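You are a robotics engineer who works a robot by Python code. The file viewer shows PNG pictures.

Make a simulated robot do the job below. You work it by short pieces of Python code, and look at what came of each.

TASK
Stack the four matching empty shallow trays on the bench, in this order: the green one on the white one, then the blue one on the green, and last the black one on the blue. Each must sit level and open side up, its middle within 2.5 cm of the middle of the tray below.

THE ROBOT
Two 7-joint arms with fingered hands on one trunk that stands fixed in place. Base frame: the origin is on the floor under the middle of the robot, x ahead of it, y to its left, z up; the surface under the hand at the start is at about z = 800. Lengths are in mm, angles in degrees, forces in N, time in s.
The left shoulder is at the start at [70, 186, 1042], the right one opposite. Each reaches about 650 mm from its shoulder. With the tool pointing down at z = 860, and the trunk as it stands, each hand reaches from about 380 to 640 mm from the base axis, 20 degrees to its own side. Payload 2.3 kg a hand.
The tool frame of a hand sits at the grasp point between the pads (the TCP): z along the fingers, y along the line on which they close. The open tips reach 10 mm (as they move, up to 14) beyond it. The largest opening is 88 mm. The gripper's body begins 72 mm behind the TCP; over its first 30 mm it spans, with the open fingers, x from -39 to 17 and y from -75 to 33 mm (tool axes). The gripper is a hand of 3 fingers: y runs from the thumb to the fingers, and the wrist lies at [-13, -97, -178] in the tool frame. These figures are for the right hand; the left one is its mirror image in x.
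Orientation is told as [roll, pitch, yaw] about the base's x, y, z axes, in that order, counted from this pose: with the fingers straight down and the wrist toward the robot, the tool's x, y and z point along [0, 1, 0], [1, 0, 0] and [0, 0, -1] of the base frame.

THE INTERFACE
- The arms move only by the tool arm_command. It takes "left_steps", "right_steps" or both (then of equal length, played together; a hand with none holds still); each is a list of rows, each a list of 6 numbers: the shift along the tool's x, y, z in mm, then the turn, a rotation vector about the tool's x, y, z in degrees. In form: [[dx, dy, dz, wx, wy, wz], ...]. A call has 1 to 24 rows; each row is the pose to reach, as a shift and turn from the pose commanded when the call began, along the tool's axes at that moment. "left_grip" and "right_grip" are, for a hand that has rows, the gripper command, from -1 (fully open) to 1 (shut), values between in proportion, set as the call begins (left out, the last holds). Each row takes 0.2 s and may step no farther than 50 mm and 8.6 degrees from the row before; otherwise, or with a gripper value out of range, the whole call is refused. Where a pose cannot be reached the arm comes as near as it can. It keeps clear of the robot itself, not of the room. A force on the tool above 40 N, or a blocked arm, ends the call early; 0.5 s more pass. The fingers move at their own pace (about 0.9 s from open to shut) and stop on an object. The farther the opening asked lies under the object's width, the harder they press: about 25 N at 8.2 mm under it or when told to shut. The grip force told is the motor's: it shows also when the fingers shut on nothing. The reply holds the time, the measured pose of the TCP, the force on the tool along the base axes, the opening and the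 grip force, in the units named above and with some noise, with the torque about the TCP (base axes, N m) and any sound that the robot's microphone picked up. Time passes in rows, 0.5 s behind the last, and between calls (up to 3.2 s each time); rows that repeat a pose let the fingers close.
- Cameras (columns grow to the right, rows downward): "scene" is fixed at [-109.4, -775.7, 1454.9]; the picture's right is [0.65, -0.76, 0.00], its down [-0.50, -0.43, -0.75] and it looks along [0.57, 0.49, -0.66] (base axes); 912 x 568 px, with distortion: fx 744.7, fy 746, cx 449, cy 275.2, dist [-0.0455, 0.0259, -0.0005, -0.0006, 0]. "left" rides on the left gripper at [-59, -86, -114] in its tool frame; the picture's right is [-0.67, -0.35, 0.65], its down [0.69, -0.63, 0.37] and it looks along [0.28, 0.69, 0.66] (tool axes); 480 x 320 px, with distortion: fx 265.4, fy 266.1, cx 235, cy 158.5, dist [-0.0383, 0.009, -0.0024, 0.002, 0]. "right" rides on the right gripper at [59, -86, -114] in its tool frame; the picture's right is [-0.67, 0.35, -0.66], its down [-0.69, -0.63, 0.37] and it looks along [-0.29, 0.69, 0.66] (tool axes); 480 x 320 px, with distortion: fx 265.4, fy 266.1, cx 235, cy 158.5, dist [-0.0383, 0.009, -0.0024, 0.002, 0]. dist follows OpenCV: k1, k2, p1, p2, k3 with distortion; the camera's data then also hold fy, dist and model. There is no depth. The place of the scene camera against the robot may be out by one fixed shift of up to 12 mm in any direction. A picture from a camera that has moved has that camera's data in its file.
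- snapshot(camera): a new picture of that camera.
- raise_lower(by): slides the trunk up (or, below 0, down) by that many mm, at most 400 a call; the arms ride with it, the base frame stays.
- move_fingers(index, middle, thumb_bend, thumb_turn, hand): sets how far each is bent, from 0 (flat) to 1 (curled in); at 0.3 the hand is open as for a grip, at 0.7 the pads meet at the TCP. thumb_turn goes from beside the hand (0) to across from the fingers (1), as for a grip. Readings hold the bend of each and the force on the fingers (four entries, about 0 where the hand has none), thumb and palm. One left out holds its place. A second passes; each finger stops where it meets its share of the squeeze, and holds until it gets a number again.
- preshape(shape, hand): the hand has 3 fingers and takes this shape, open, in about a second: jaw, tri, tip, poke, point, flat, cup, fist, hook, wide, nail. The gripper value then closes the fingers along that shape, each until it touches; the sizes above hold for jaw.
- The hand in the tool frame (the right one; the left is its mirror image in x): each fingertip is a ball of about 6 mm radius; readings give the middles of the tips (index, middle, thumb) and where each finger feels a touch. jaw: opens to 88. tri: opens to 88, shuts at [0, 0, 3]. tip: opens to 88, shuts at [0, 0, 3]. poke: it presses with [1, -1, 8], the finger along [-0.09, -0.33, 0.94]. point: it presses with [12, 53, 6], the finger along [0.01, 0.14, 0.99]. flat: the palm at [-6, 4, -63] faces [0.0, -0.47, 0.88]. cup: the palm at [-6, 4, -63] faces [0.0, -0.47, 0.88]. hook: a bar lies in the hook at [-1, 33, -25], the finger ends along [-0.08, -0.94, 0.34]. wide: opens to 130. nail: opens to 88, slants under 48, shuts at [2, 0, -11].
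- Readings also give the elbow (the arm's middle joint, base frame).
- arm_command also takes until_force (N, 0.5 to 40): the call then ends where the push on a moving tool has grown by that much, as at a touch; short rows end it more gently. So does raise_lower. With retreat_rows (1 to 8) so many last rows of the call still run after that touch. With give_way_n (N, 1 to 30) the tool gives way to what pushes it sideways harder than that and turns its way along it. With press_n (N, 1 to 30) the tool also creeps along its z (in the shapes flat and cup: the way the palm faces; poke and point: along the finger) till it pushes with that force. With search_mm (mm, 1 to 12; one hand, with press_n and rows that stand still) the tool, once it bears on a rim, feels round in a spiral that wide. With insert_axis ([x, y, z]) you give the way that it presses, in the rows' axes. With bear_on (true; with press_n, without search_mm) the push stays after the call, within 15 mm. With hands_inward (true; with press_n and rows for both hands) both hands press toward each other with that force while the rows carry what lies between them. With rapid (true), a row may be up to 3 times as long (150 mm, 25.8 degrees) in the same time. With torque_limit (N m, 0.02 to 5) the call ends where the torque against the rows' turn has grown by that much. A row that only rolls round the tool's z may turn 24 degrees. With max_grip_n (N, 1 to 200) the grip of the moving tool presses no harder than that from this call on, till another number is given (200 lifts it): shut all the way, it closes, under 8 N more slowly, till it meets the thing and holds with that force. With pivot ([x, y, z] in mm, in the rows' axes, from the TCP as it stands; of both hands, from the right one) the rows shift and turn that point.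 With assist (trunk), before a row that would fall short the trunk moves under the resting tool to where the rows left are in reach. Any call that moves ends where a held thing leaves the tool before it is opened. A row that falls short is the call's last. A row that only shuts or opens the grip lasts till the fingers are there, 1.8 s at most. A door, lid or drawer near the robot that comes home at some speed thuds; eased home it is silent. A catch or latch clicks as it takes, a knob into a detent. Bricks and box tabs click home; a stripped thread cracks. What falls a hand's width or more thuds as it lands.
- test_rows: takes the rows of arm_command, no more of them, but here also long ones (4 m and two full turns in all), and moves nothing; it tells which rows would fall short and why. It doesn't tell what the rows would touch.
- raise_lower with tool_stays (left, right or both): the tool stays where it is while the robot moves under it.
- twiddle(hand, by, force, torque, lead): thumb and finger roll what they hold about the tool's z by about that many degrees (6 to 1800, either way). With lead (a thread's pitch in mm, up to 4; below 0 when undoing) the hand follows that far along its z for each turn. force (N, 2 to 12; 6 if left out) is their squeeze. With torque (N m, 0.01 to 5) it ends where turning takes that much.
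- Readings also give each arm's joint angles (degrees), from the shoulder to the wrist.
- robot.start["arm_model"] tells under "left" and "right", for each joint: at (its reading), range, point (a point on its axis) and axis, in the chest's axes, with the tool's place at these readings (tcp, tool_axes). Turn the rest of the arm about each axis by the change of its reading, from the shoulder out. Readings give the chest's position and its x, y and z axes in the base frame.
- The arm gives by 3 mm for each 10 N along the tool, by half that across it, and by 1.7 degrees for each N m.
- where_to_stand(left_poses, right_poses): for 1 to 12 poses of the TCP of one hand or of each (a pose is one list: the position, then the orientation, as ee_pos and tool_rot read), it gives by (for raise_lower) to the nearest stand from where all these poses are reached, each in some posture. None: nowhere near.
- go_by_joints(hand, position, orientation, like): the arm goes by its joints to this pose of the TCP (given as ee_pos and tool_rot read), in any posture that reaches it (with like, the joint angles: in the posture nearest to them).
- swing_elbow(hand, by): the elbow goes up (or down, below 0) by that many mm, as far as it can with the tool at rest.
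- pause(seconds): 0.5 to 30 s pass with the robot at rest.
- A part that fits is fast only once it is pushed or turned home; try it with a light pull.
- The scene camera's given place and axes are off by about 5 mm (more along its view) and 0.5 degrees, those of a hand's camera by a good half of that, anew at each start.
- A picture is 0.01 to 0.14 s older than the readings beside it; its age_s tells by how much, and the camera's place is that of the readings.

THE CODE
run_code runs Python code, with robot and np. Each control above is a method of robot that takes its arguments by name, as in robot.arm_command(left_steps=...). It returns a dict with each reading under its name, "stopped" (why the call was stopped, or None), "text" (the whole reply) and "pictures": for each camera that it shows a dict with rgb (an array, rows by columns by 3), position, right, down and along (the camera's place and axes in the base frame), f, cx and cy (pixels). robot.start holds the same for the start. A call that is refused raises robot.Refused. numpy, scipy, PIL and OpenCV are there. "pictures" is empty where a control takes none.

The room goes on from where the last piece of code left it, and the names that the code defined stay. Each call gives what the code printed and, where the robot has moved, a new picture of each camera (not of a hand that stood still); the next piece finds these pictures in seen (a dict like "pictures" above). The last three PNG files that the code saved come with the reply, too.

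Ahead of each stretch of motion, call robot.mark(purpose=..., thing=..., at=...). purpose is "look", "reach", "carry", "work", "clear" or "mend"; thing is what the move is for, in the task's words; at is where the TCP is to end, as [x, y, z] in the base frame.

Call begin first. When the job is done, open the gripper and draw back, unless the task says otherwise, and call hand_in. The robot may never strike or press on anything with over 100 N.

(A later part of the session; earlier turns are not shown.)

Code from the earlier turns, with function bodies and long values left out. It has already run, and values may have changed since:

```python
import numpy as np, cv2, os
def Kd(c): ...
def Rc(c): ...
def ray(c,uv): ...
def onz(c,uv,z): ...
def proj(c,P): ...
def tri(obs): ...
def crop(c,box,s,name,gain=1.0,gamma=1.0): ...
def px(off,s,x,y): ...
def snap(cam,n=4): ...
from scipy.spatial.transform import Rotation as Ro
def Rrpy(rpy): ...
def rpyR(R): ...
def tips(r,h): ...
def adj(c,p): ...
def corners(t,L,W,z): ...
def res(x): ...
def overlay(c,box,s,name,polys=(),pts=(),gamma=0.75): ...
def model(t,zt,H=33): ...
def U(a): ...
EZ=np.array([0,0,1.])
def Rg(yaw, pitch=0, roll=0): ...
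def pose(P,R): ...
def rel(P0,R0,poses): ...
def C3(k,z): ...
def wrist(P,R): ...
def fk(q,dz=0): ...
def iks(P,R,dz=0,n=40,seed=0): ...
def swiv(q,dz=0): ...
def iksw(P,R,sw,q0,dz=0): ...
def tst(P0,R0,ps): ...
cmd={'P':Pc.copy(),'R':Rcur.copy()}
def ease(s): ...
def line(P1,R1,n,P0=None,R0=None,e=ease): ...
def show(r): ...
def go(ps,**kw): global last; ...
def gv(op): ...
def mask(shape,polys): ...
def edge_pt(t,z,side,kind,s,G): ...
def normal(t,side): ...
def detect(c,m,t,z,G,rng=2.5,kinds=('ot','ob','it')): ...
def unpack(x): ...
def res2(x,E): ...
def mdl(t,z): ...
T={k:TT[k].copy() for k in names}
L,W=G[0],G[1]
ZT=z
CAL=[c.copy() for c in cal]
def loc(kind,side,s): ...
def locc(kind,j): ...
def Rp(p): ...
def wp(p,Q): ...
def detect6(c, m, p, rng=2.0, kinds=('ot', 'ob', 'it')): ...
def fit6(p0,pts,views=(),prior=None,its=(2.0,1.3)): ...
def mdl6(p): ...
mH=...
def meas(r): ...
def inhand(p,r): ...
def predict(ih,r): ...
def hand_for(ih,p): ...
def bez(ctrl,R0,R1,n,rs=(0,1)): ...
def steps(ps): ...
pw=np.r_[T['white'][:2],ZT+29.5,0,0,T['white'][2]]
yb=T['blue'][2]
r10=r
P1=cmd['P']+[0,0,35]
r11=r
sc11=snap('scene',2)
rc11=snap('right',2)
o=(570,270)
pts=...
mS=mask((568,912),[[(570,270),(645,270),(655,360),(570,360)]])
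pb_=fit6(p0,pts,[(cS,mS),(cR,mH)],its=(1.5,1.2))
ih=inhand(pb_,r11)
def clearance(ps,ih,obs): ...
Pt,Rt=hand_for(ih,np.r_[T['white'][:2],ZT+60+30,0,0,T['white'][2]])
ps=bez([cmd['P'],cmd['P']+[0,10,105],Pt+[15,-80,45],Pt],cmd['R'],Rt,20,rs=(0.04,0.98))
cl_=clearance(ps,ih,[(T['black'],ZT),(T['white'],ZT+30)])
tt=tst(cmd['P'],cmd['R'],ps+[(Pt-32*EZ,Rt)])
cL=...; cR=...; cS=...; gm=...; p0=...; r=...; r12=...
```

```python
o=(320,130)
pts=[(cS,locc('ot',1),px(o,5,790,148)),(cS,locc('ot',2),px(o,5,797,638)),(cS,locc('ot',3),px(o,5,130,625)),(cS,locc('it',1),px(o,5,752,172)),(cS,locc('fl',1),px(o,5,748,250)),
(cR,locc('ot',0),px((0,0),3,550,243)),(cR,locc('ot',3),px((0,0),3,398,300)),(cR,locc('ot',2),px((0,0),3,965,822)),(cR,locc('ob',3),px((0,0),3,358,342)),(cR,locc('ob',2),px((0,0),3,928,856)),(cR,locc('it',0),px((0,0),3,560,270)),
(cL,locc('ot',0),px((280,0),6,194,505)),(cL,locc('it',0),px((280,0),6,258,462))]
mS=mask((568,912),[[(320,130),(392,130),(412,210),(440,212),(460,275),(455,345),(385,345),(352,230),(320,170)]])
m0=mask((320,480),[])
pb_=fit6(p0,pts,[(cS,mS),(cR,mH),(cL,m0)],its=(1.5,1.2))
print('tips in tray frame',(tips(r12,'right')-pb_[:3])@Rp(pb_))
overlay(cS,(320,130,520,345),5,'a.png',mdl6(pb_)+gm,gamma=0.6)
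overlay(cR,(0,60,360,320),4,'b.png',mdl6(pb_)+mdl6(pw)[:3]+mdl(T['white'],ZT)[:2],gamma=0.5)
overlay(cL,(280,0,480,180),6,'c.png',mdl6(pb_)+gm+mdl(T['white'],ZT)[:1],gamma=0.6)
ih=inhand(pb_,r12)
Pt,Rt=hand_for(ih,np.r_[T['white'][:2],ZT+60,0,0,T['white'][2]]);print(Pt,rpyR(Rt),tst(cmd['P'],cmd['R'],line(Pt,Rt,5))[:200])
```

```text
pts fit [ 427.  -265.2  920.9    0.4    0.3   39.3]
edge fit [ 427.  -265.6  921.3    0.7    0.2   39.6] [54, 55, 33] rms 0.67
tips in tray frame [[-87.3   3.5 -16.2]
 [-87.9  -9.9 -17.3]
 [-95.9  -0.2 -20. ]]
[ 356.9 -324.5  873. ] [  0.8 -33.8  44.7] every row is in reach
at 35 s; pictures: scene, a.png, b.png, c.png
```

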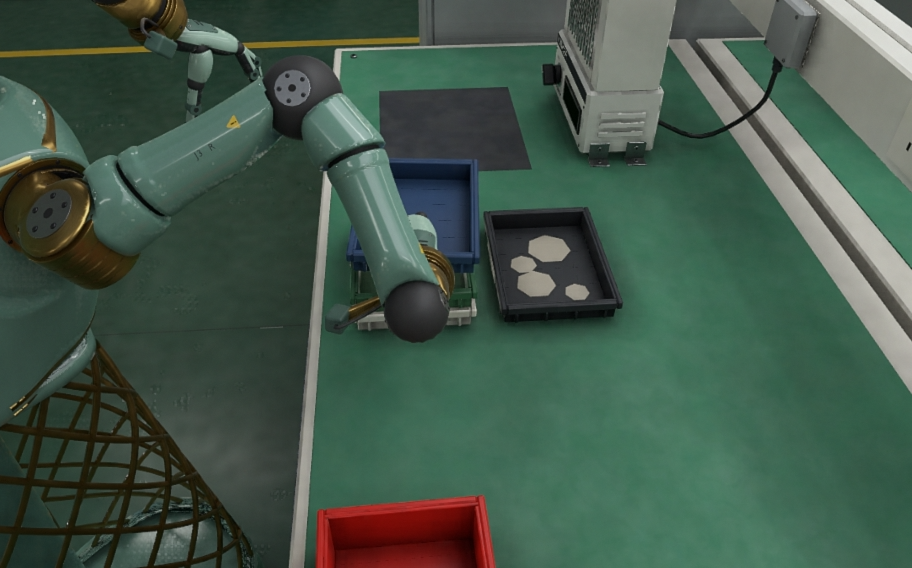

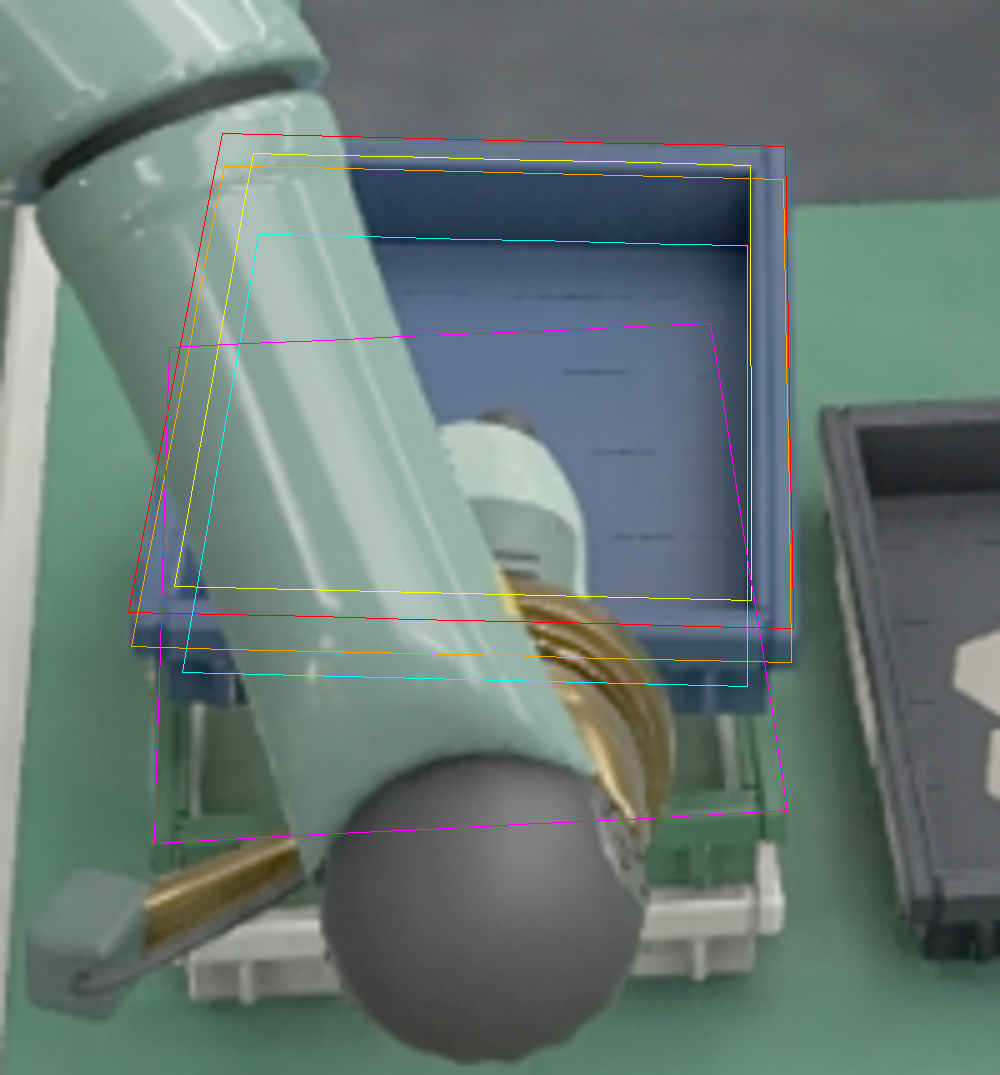

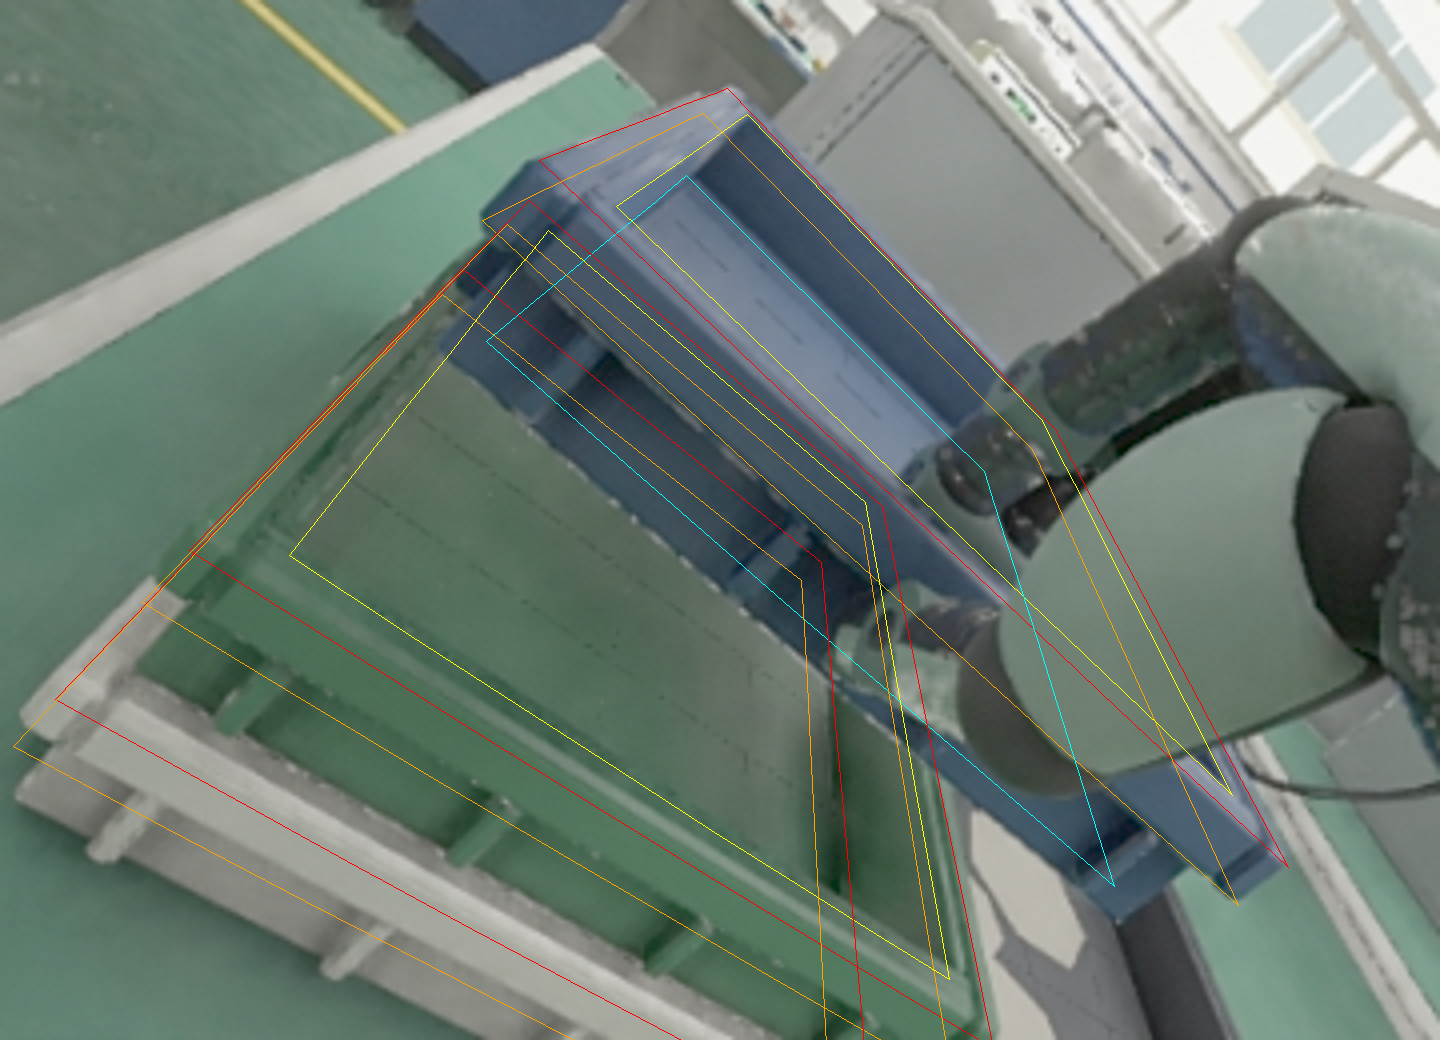

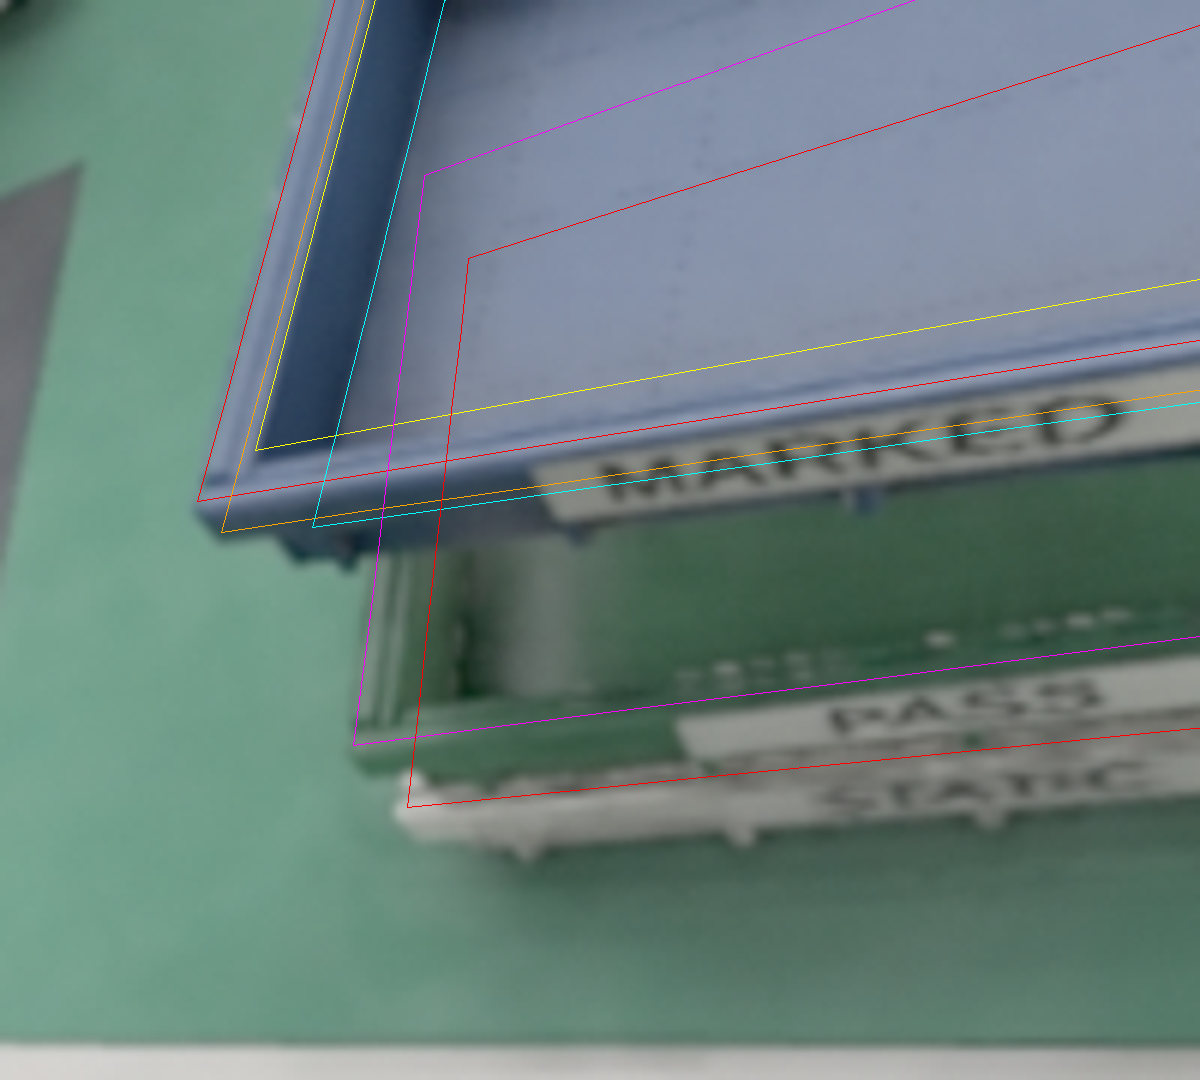

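```python
Pt=Pt+0.5*(cmd['P']-meas(r12)[0])*[1,1,0]
dR=Ro.from_rotvec(0.7*Ro.from_matrix(cmd['R']@meas(r12)[1].T).as_rotvec()).as_matrix();Rt2=dR@Rt
robot.mark(purpose='carry',thing='blue tray',at=Pt.tolist())
r=go(line(Pt+9*EZ,Rt2,6));r13=r
sc13=snap('scene',2);rc13=snap('right',2);lc13=snap('left',2)
cS=adj(sc13,CAL[0]);cR=adj(rc13,CAL[1]);cL=adj(lc13,CAL[2])
p0=predict(ih,r13);print(p0)
overlay(cS,(320,130,520,345),5,'a.png',mdl6(p0)+gm,gamma=0.6)
overlay(cR,(0,60,360,320),4,'b.png',mdl6(p0)+gm,gamma=0.5)
overlay(cL,(280,0,480,180),6,'c.png',mdl6(p0)+gm,gamma=0.6)
```

```text
stopped: None t 36.3
  ee_pos [357.2, -324.8, 881.4]
  tool_rot [1.0, -33.9, 44.6]
  wrist_force [-0.7, 0.7, -1.5]
  torque [-0.1, 0.08, 0.01]
  finger_gap 2.6
  gripper_force 25.3
  bend [0.71, 0.71, 0.67, 1.0]
  finger forces [15.7, 9.0, 0.1, 0.1, 27.5, 0.0]
  fingertips [[5.2, 4.5, 1.7], [-8.6, 4.0, 1.5], [1.4, -6.3, 0.8]]
  joint angles [123.1, 30.0, -52.0, 97.0, -92.0, 102.3, 23.2]
  elbow [238.6, -316.9, 1134.3]
  chest [3.7, -3.4, 1043.2]  tips [[356.8, -317.8, 882.6], [366.2, -327.9, 882.3], [352.8, -327.2, 877.2]]
   ["right joints allow a turn about the tool's z of: [130.0, -240.0]"]
  cmd [ 357.3 -324.1  882. ] [  1.  -34.1  44.4]
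[ 421.5 -259.4  898.     0.1   -0.1   45.2]
at 36 s; pictures: scene, right, a.png, b.png, c.png
```

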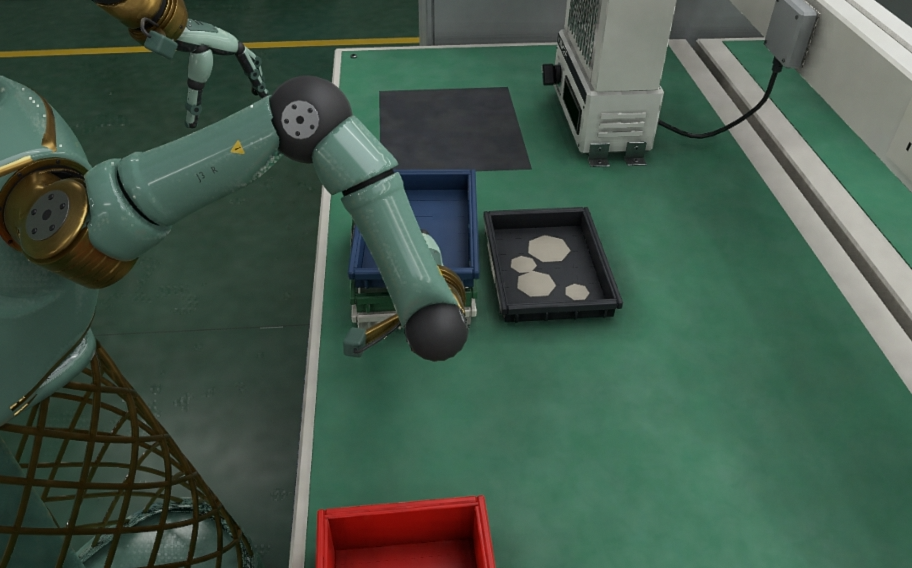

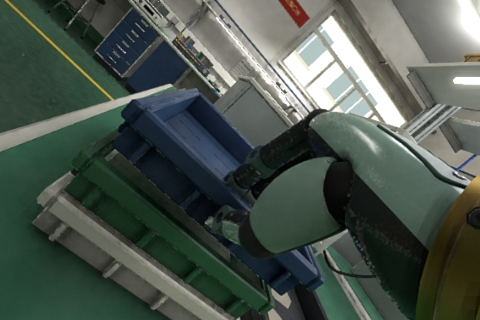

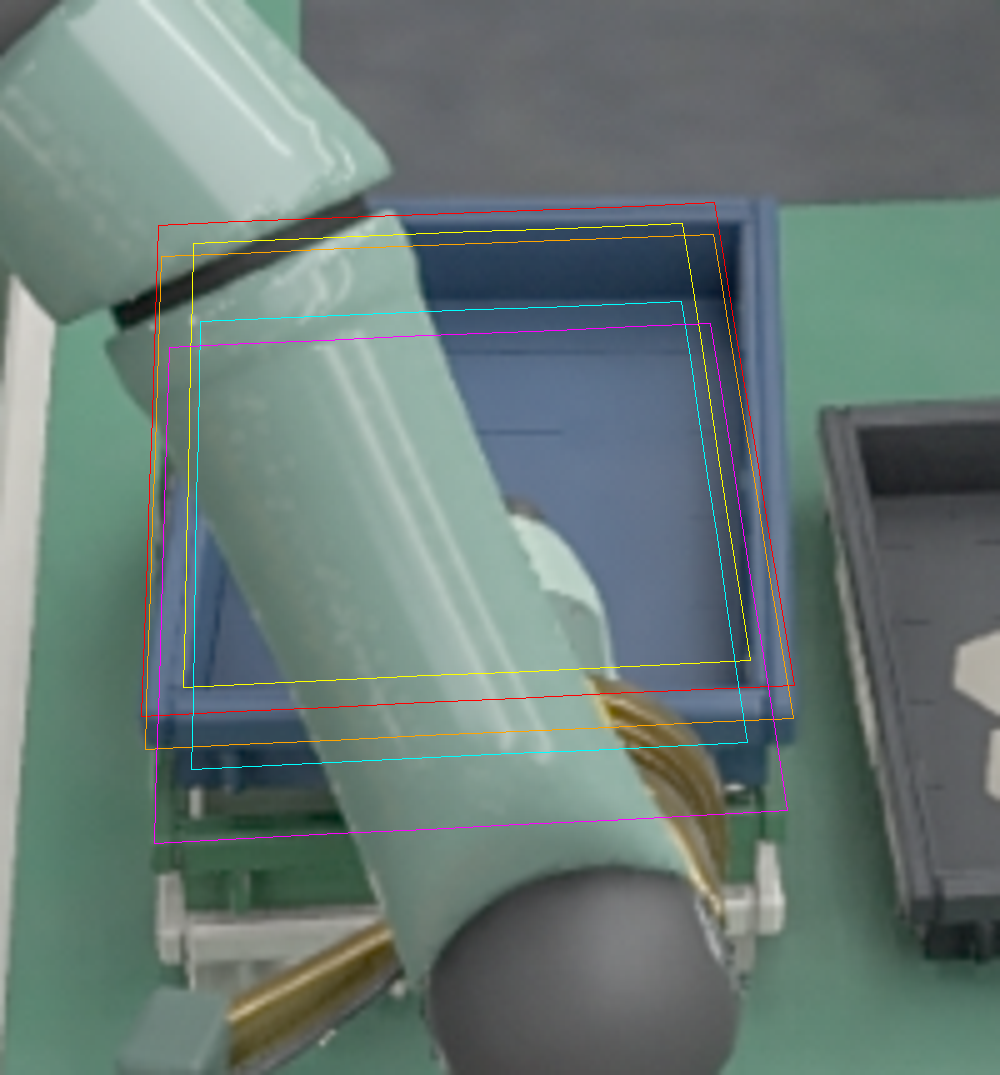

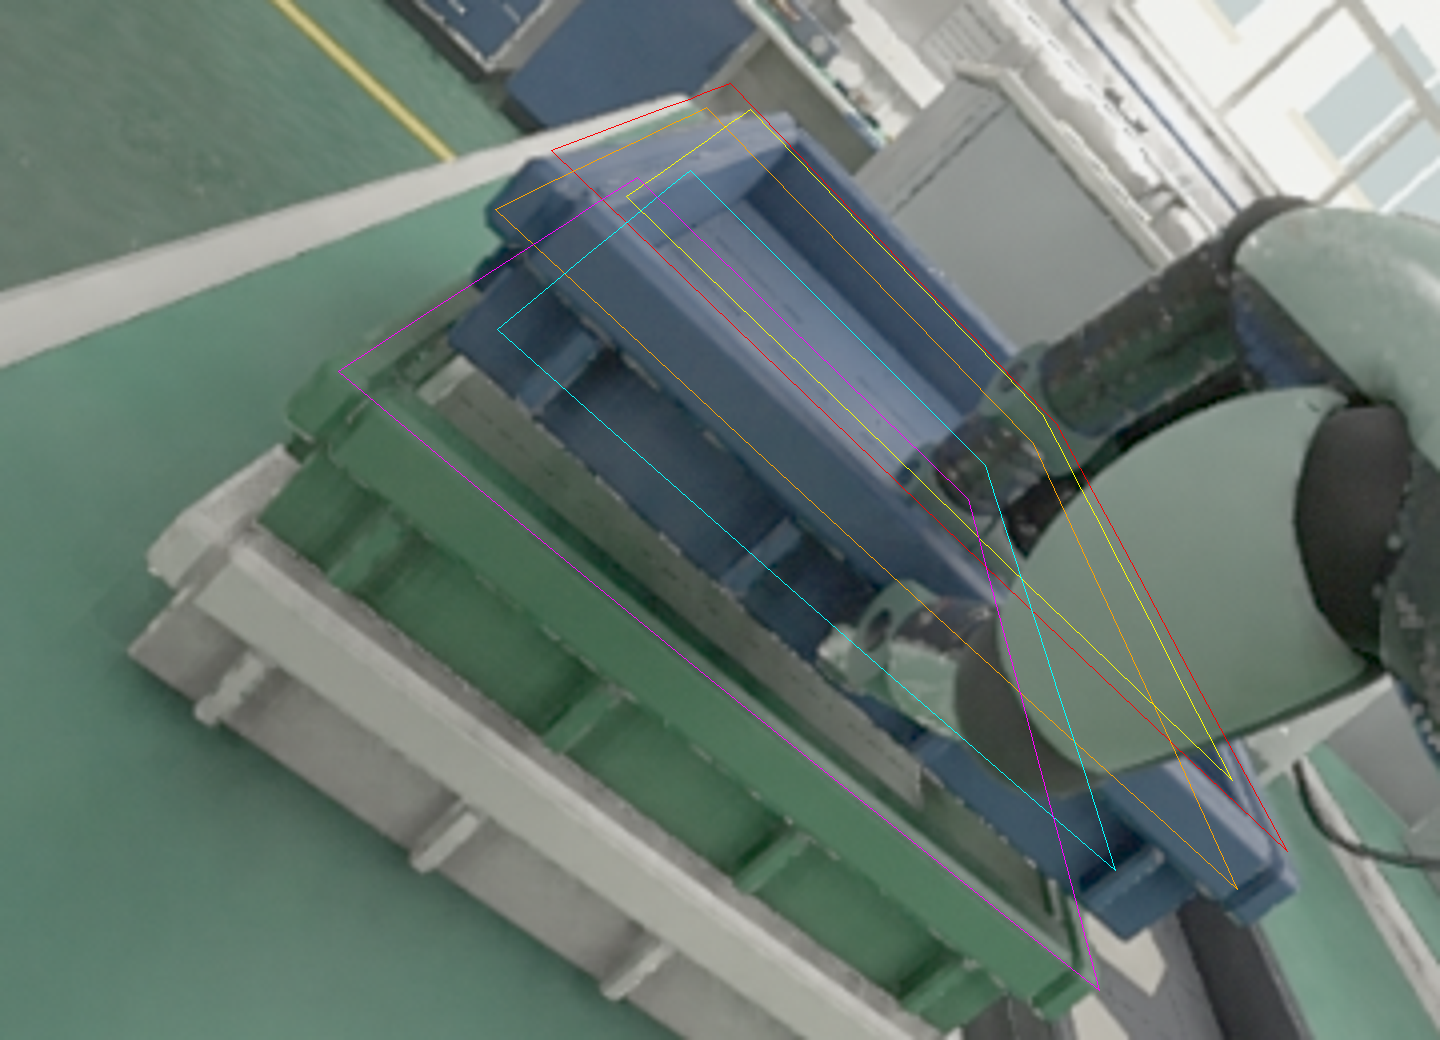

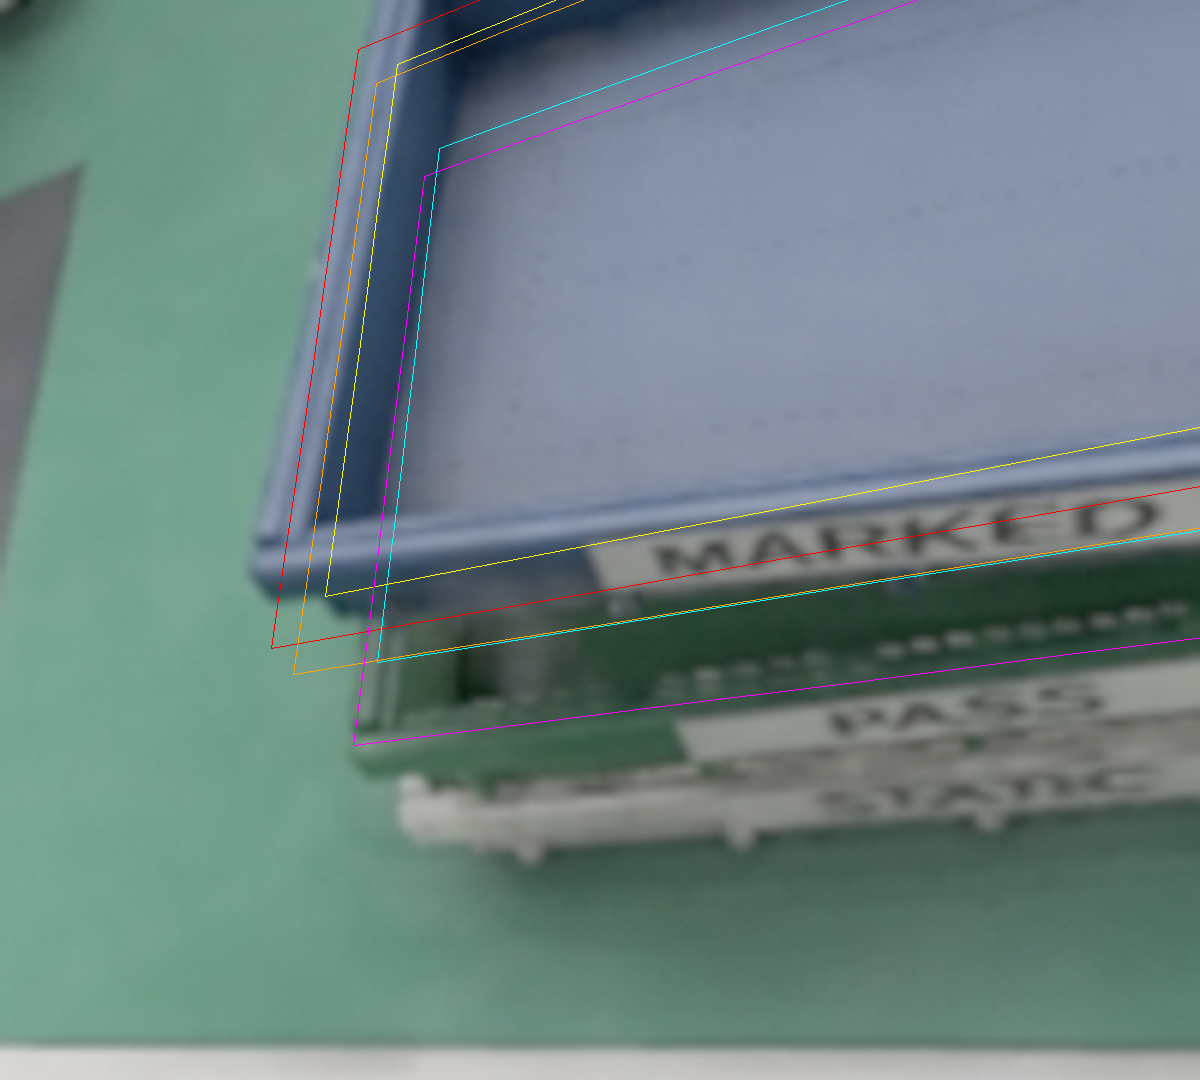

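```python
o=(320,130);o2=(0,60)
pts=[(cS,locc('ot',1),px(o,5,778,200)),(cS,locc('ot',2),px(o,5,795,710)),(cS,locc('ot',3),px(o,5,141,705)),(cS,locc('it',1),px(o,5,740,222)),(cS,locc('fl',1),px(o,5,738,302)),
(cR,locc('ot',0),px(o2,4,790,113)),(cR,locc('ot',3),px(o2,4,535,155)),(cR,locc('ot',2),px(o2,4,1298,882)),(cR,locc('ob',3),px(o2,4,482,214)),(cR,locc('ob',2),px(o2,4,1245,927)),(cR,locc('it',0),px(o2,4,800,145)),
(cL,locc('ot',0),px((280,0),6,248,565)),(cL,locc('it',0),px((280,0),6,312,525))]
mS=mask((568,912),[[(320,130),(400,130),(420,230),(440,232),(470,285),(470,345),(400,345),(355,230),(320,190)]])
pb_=fit6(p0,pts,[(cS,mS),(cR,mH),(cL,m0)],its=(1.5,1.2))
print('tips in tray frame',(tips(r13,'right')-pb_[:3])@Rp(pb_),r13['right_touch'])
# the green tray, from the same pictures
pts=[(cR,locc('ot',3),px(o2,4,332,357)),(cR,locc('ob',3),px(o2,4,281,414)),(cR,locc('ot',2),px(o2,4,1098,980)),(cR,locc('ob',2),px(o2,4,1048,1022)),(cL,locc('ot',0),px((280,0),6,350,748)),
(cS,locc('ot',3),px(o,5,152,843)),(cS,locc('ot',2),px(o,5,786,808))]
pgr=fit6(pw,pts,[],prior=np.array([10,10,10,0.3,0.3,3]),its=(1,))
```

```text
pts fit [ 425.3 -265.8  899.5   -0.8   -2.1   39.9]
edge fit [ 425.8 -265.5  899.4   -0.7   -2.    40.2] [61, 73, 41] rms 0.58
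tips in tray frame [[-87.    4.8 -13.7]
 [-86.4  -9.  -14.2]
 [-96.3   0.3 -18.7]] [[4.9, 2.7, -1.0], [-9.0, 1.5, 1.8], [0.3, -4.7, 0.0]]
pts fit [ 420.4 -258.   859.5    0.    -0.    45.1]
edge fit [ 420.3 -258.1  859.6   -0.    -0.    45. ] [] rms 0.5
at 36 s; pictures: none, as the robot has not moved
```

```python
ih=inhand(pb_,r13)
tgt=np.array([420.7,-258.4,889.6,0,0,45.1])
Pt,Rt=hand_for(ih,tgt)
Pt=Pt+0.5*(cmd['P']-meas(r13)[0])*[1,1,0]
ps=line(Pt+5*EZ,Rt,5)+[(Pt+dz*EZ,Rt) for dz in (3,1,-1,-3,-5)]
print(Pt,rpyR(Rt),tst(cmd['P'],cmd['R'],ps))
robot.mark(purpose='carry',thing='blue tray',at=Pt.tolist())
r=go(ps,until_force=3.5);r14=r
sc14=snap('scene',2);rc14=snap('right',2);lc14=snap('left',2)
cS=adj(sc14,CAL[0]);cR=adj(rc14,CAL[1]);cL=adj(lc14,CAL[2])
print(predict(ih,r14))
overlay(cS,(320,130,520,345),5,'a.png',mdl6(tgt)[:1]+gm,gamma=0.6)
overlay(cR,(0,60,360,320),4,'b.png',mdl6(tgt)[:1]+gm,gamma=0.5)
overlay(cL,(280,0,480,180),6,'c.png',mdl6(tgt)[:1]+gm,gamma=0.6)
```

```text
[ 356.9 -323.3  874.8] [  2.  -31.9  48.9] every row is in reach
stopped: stopped in row 9 (right hand): the force on the tool changed by as much as was asked; the commanded pose now lies on the row's line, as far along as the tool got t 38.6
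  ee_pos [355.4, -323.3, 876.7]
  tool_rot [1.9, -31.7, 49.3]
  wrist_force [0.5, 0.1, 0.3]
  torque [-0.07, 0.08, 0.01]
  finger_gap 2.7
  gripper_force 24.6
  bend [0.71, 0.71, 0.67, 1.0]
  finger forces [15.5, 8.9, 0.0, 0.0, 26.8, 0.0]
  fingertips [[5.2, 4.5, 1.7], [-8.6, 4.0, 1.5], [1.4, -6.3, 0.8]]
  joint angles [122.4, 31.1, -49.4, 91.6, -96.8, 100.4, 25.4]
  elbow [235.4, -319.7, 1132.1]
  chest [4.4, -3.9, 1044.3]  tips [[354.4, -316.4, 877.8], [364.7, -325.6, 877.3], [351.1, -326.1, 872.7]]
   ["right joints allow a turn about the tool's z of: [130.0, -250.0]", "stopped in row 9 (right hand): the force on the tool changed by as much as was asked; the commanded pose now lies on the row's line, as far along as the tool got"]
  cmd [ 355.4 -323.3  876.7] [  1.9 -31.7  49.3]
[ 418.9 -257.7  891.1   -0.1    0.2   45.4]
at 39 s; pictures: scene, right, a.png, b.png, c.png
```

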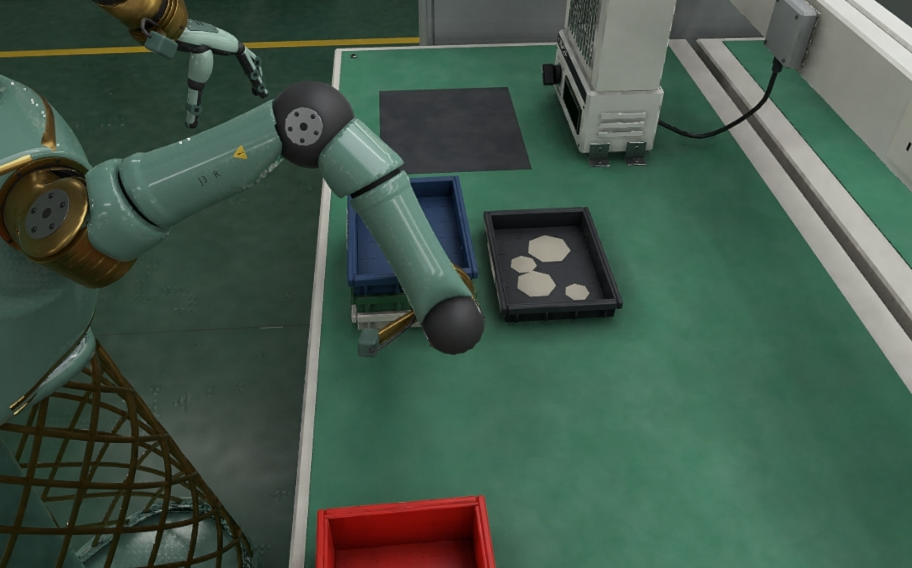

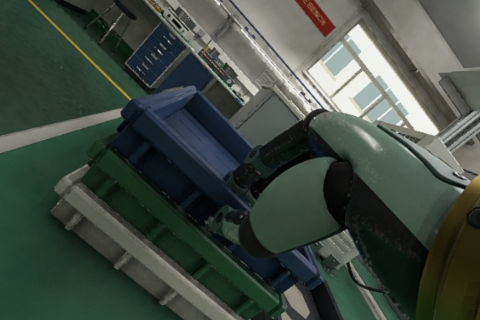

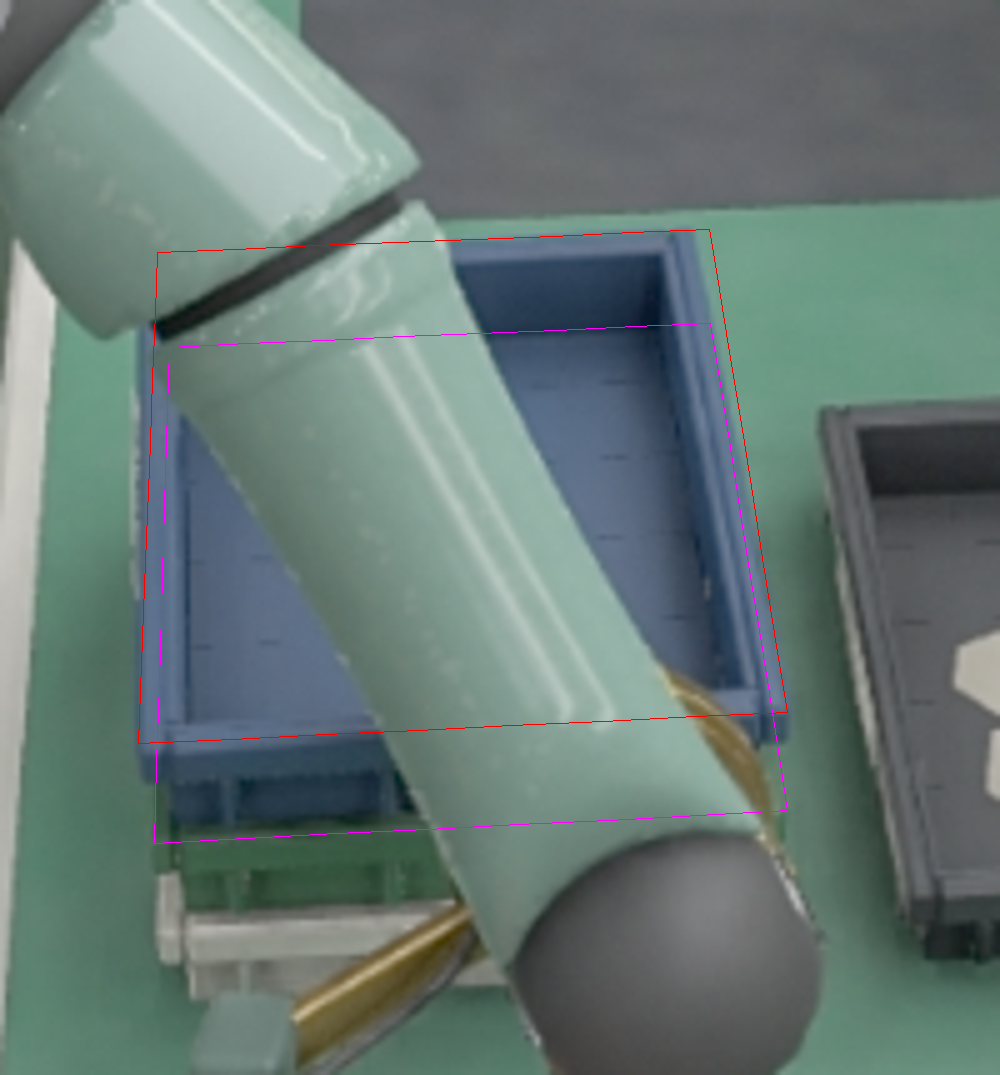

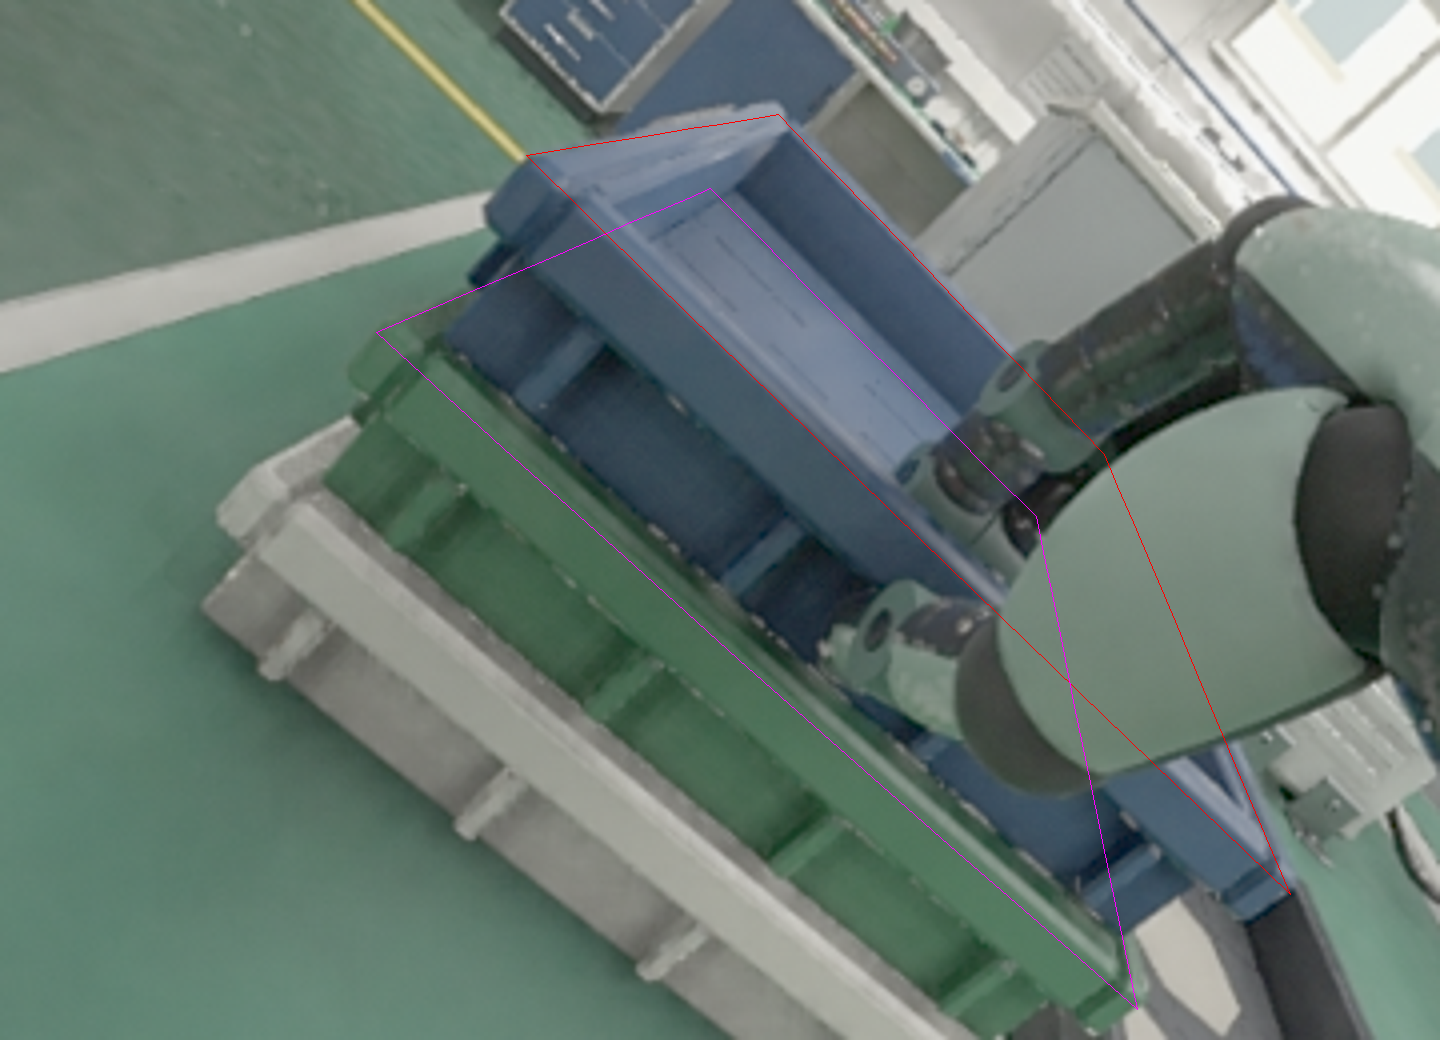

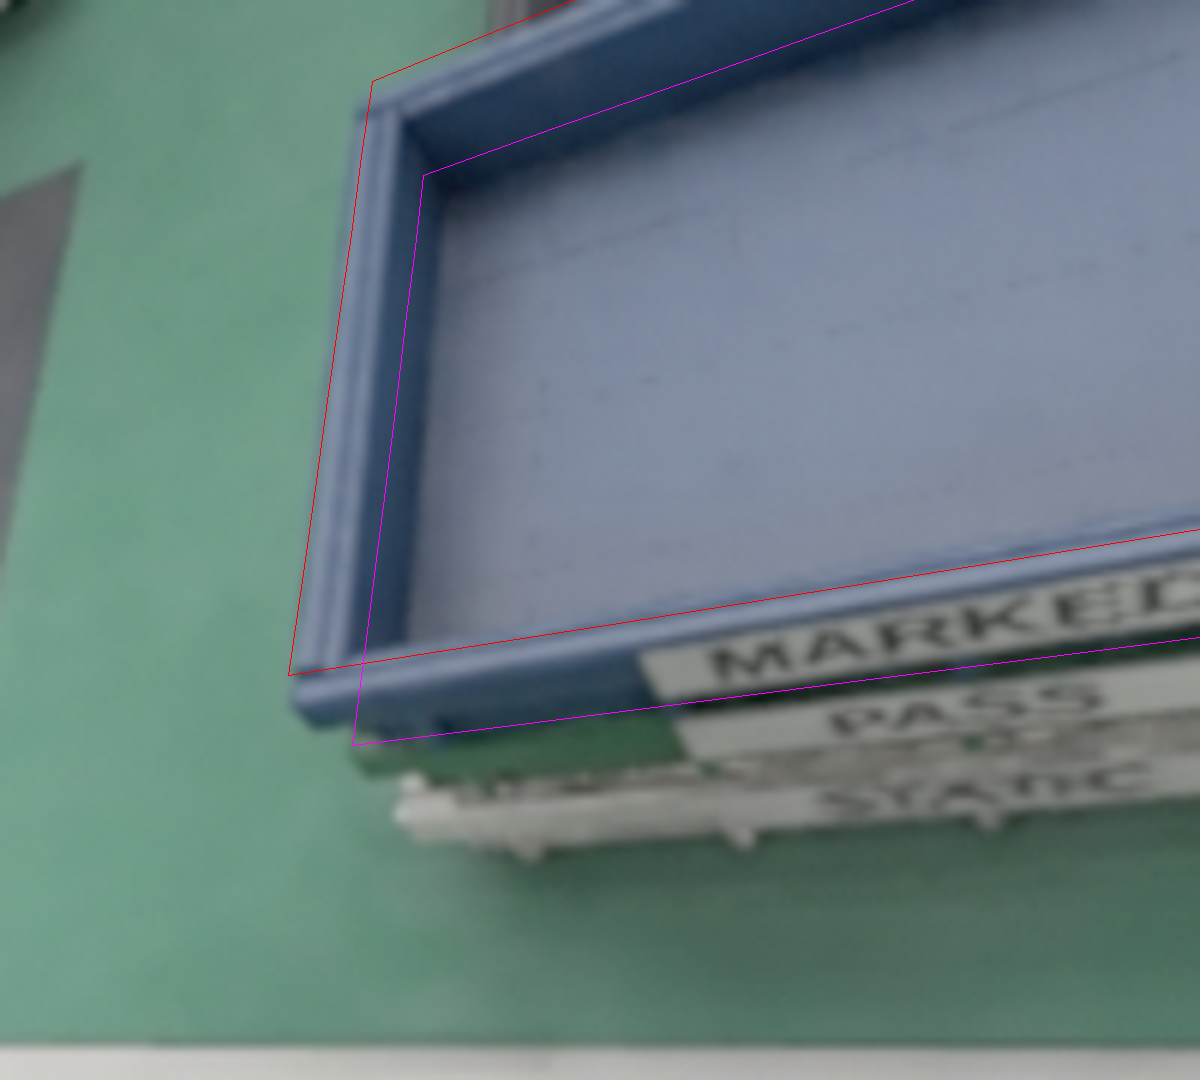

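```python
yk=T['black'][2]
up=cmd['P']+[0,0,28]
Pk=C3('black',819.0)-(L/2-5.8)*U(yk)
print('max wrist reach',[round(float(np.linalg.norm(fk([100,40,-30,a,0,30,0])[2][5]-fk([100,40,-30,a,0,30,0])[2][1]))) for a in (2,15,30,45)])
for pk,rk,dy in [(-25,-18,-10),(-25,-15,-10),(-25,-12,-10),(-25,-22,-6),(-28,-18,-10),(-28,-12,-14),(-22,-15,-8),(-25,-8,-15),(-30,-20,-8)]:
    Rk=Rg(yk+dy,pk,rk)
    Rs=Rg(45,-33,rk);Ps=C3('white',905)-(L/2-6)*U(45)
    ps=[(up,cmd['R'])]+bez([up,up-20*U(45)+10*EZ,Pk+100*EZ,Pk+40*EZ],cmd['R'],Rk,5)+[(Pk,Rk),(Pk+130*EZ,Rk),(Ps+35*EZ,Rs),(Ps,Rs)]
    print(pk,rk,dy,round(float(np.linalg.norm(wrist(Pk,Rk)-[70,-186,1042]))),tst(cmd['P'],cmd['R'],ps)[:140])
```

```text
max wrist reach [441, 442, 437, 424]
-25 -18 -10 442 every row is in reach
-25 -15 -10 448 right hand would fall short: row 7 (row 7: the arm is stretched; short by 10.0 mm and 0.0 degrees; another posture of the arm reaches the la
-25 -12 -10 454 right hand would fall short: row 5, 6, 7 (row 5: the arm is stretched; short by 5.0 mm and 0.0 degrees; another posture of the arm reaches t
-25 -22 -6 446 every row is in reach
-28 -18 -10 446 right hand would fall short: row 7 (row 7: the arm is stretched; short by 11.0 mm and 0.0 degrees; another posture of the arm reaches the la
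-28 -12 -14 446 right hand would fall short: row 7 (row 7: the arm is stretched; short by 9.0 mm and 0.0 degrees; another posture of the arm reaches the las
-22 -15 -8 450 right hand would fall short: row 7 (row 7: the arm is stretched; short by 40.0 mm and 0.0 degrees; another posture of the arm reaches the la
-25 -8 -15 448 right hand would fall short: row 7 (row 7: the arm is stretched; short by 20.0 mm and 0.0 degrees; another posture of the arm reaches the la
-30 -20 -8 452 right hand would fall short: row 6, 7 (row 6: the arm is stretched; short by 8.0 mm and 1.0 degrees; another posture of the arm reaches the
at 39 s; pictures: scene
```

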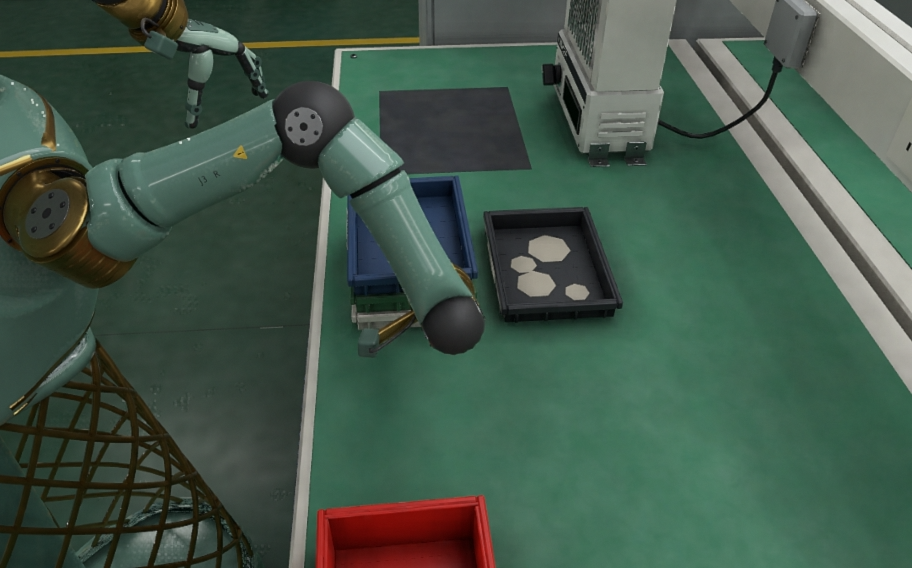

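```python
HP=np.array([[5,17,3],[-9,18,4],[0,-20,2],[0,-27,-20],[0,-40,-50],[8,33,-12],[-14,33,-12],[12,38,-35],[-20,38,-35],[17,-75,-72],[-39,-75,-72],[17,33,-72],[-39,33,-72],[59,-86,-114],[-13,-97,-178]],float)
HR=np.array([6,6,6,8,12,8,8,8,8,2,2,2,2,25,45.])
def handclear(ps,boxes):
    out=[]
    for P,R in ps:
        Wd=P+HP@R.T;m=1e9
        for t,zt in boxes:
            d=Wd[:,:2]-t[:2];u=np.maximum(abs(d@U(t[2])[:2])-L/2,0);v=np.maximum(abs(d@U(t[2]+90)[:2])-W/2,0);w=np.maximum(Wd[:,2]-zt,0)
            m=min(m,(np.sqrt(u*u+v*v+w*w)-HR).min())
        out.append(round(float(m)))
    return out
Rk=Rg(yk-11,-25,-18);Pk=C3('black',818.0)-(L/2-5.8)*U(yk)
Ph=Pk+100*EZ
up=cmd['P']+[0,0,32]-1*U(45)
ps=bez([up,up+18*EZ-10*U(45),Ph+25*EZ+40*U(135),Ph],cmd['R'],Rk,9,rs=(0.05,1))
print(handclear(ps+[(Pk+40*EZ,Rk),(Pk,Rk)],[(T['white'],890)]),tst(cmd['P'],cmd['R'],[(up,cmd['R'])]+ps+[(Ph-40*EZ,Rk)]))
robot.mark(purpose='clear',thing='blue tray',at=up.tolist())
r=go([(cmd['P']-0.5*EZ,cmd['R'])]*2+line(up,cmd['R'],3),right_grip=gv(25))
if not r['stopped'] and r['right_finger_gap']>20:
    robot.mark(purpose='reach',thing='black tray',at=(Ph-60*EZ).tolist())
    r=go(ps)
    if not r['stopped']:
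        r=robot.raise_lower(by=-60);show(r);cmd['P']=cmd['P']-60*EZ
    r15=r
    sc15=snap('scene',2);rc15=snap('right',2);lc15=snap('left',2)
    cS=adj(sc15,CAL[0]);cR=adj(rc15,CAL[1]);cL=adj(lc15,CAL[2])
    tp=[(p,6,'red') for p in tips(r15,'right')]
    overlay(cS,(320,150,660,400),4,'a.png',mdl6(tgt)[:1]+gm+mdl(T['black'],ZT),tp,gamma=0.6)
    overlay(cR,(0,0,480,320),3,'b.png',mdl(T['black'],ZT)+mdl6(tgt)[:1]+gm,tp,gamma=0.5)
    overlay(cL,(280,0,480,180),6,'c.png',mdl6(tgt)[:1]+gm,gamma=0.6)
```

```text
[12, 18, 23, 26, 38, 59, 79, 92, 98, 73, 63] every row is in reach
stopped: None t 40.8
  ee_pos [356.5, -324.3, 907.8]
  tool_rot [2.0, -31.7, 49.2]
  wrist_force [-0.3, -0.5, 0.1]
  torque [-0.01, -0.01, 0.0]
  finger_gap 25.8
  gripper_force 0.1
  bend [0.59, 0.59, 0.58, 1.0]
  finger forces [0.0, 0.0, 0.0, 0.1, 0.0, 0.0]
  fingertips [[5.2, 18.5, 2.9], [-8.9, 18.0, 3.5], [0.1, -19.7, 3.4]]
  joint angles [130.4, 29.7, -52.3, 93.2, -100.7, 99.6, 29.5]
  elbow [226.9, -315.9, 1155.4]
  chest [4.1, -3.7, 1044.8]  tips [[363.7, -307.8, 915.2], [374.5, -316.9, 914.0], [346.5, -335.5, 894.6]]
   ["right joints allow a turn about the tool's z of: [120.0, -240.0]"]
  cmd [ 354.7 -324.   908.7] [  1.9 -31.7  49.3]
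stopped: None t 43.2
  ee_pos [483.1, -454.6, 917.2]
  tool_rot [-19.8, -23.6, 42.3]
  wrist_force [0.7, -0.2, 0.7]
  torque [0.05, 0.01, -0.01]
  finger_gap 25.8
  gripper_force 0.0
  bend [0.59, 0.59, 0.58, 1.0]
  finger forces [0.1, 0.0, 0.0, 0.0, 0.1, 0.0]
  fingertips [[5.2, 18.5, 2.9], [-8.9, 18.0, 3.5], [0.1, -19.7, 3.4]]
  joint angles [115.0, 40.2, -42.9, 44.7, -87.2, 78.0, 51.0]
  elbow [226.8, -345.0, 1096.7]
  chest [4.3, -3.7, 1043.9]  tips [[494.3, -439.1, 920.5], [501.8, -450.5, 924.2], [471.4, -466.7, 906.4]]
   ["right joints allow a turn about the tool's z of: [180.0, 0.0]"]
  cmd [ 481.8 -451.3  918. ] [-19.7 -23.7  42.3]
stopped: None t 44.5
  ee_pos [483.0, -455.5, 857.9]
  tool_rot [-19.7, -23.6, 42.3]
  wrist_force [0.4, 0.2, -0.2]
  torque [0.01, 0.03, -0.01]
  finger_gap 25.8
  gripper_force 0.1
  bend [0.59, 0.59, 0.58, 1.0]
  finger forces [0.0, 0.0, 0.0, 0.0, 0.1, 0.0]
  fingertips [[5.2, 18.5, 2.9], [-8.9, 18.0, 3.5], [0.1, -19.7, 3.4]]
  joint angles [115.0, 40.5, -42.1, 44.4, -88.1, 77.7, 51.2]
  elbow [224.7, -345.9, 1038.7]
  chest [3.9, -3.0, 983.6]  tips [[494.2, -440.0, 861.2], [501.7, -451.4, 864.8], [471.3, -467.6, 847.0]]
   []
at 45 s; pictures: scene, right, left, a.png, b.png, c.png
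```

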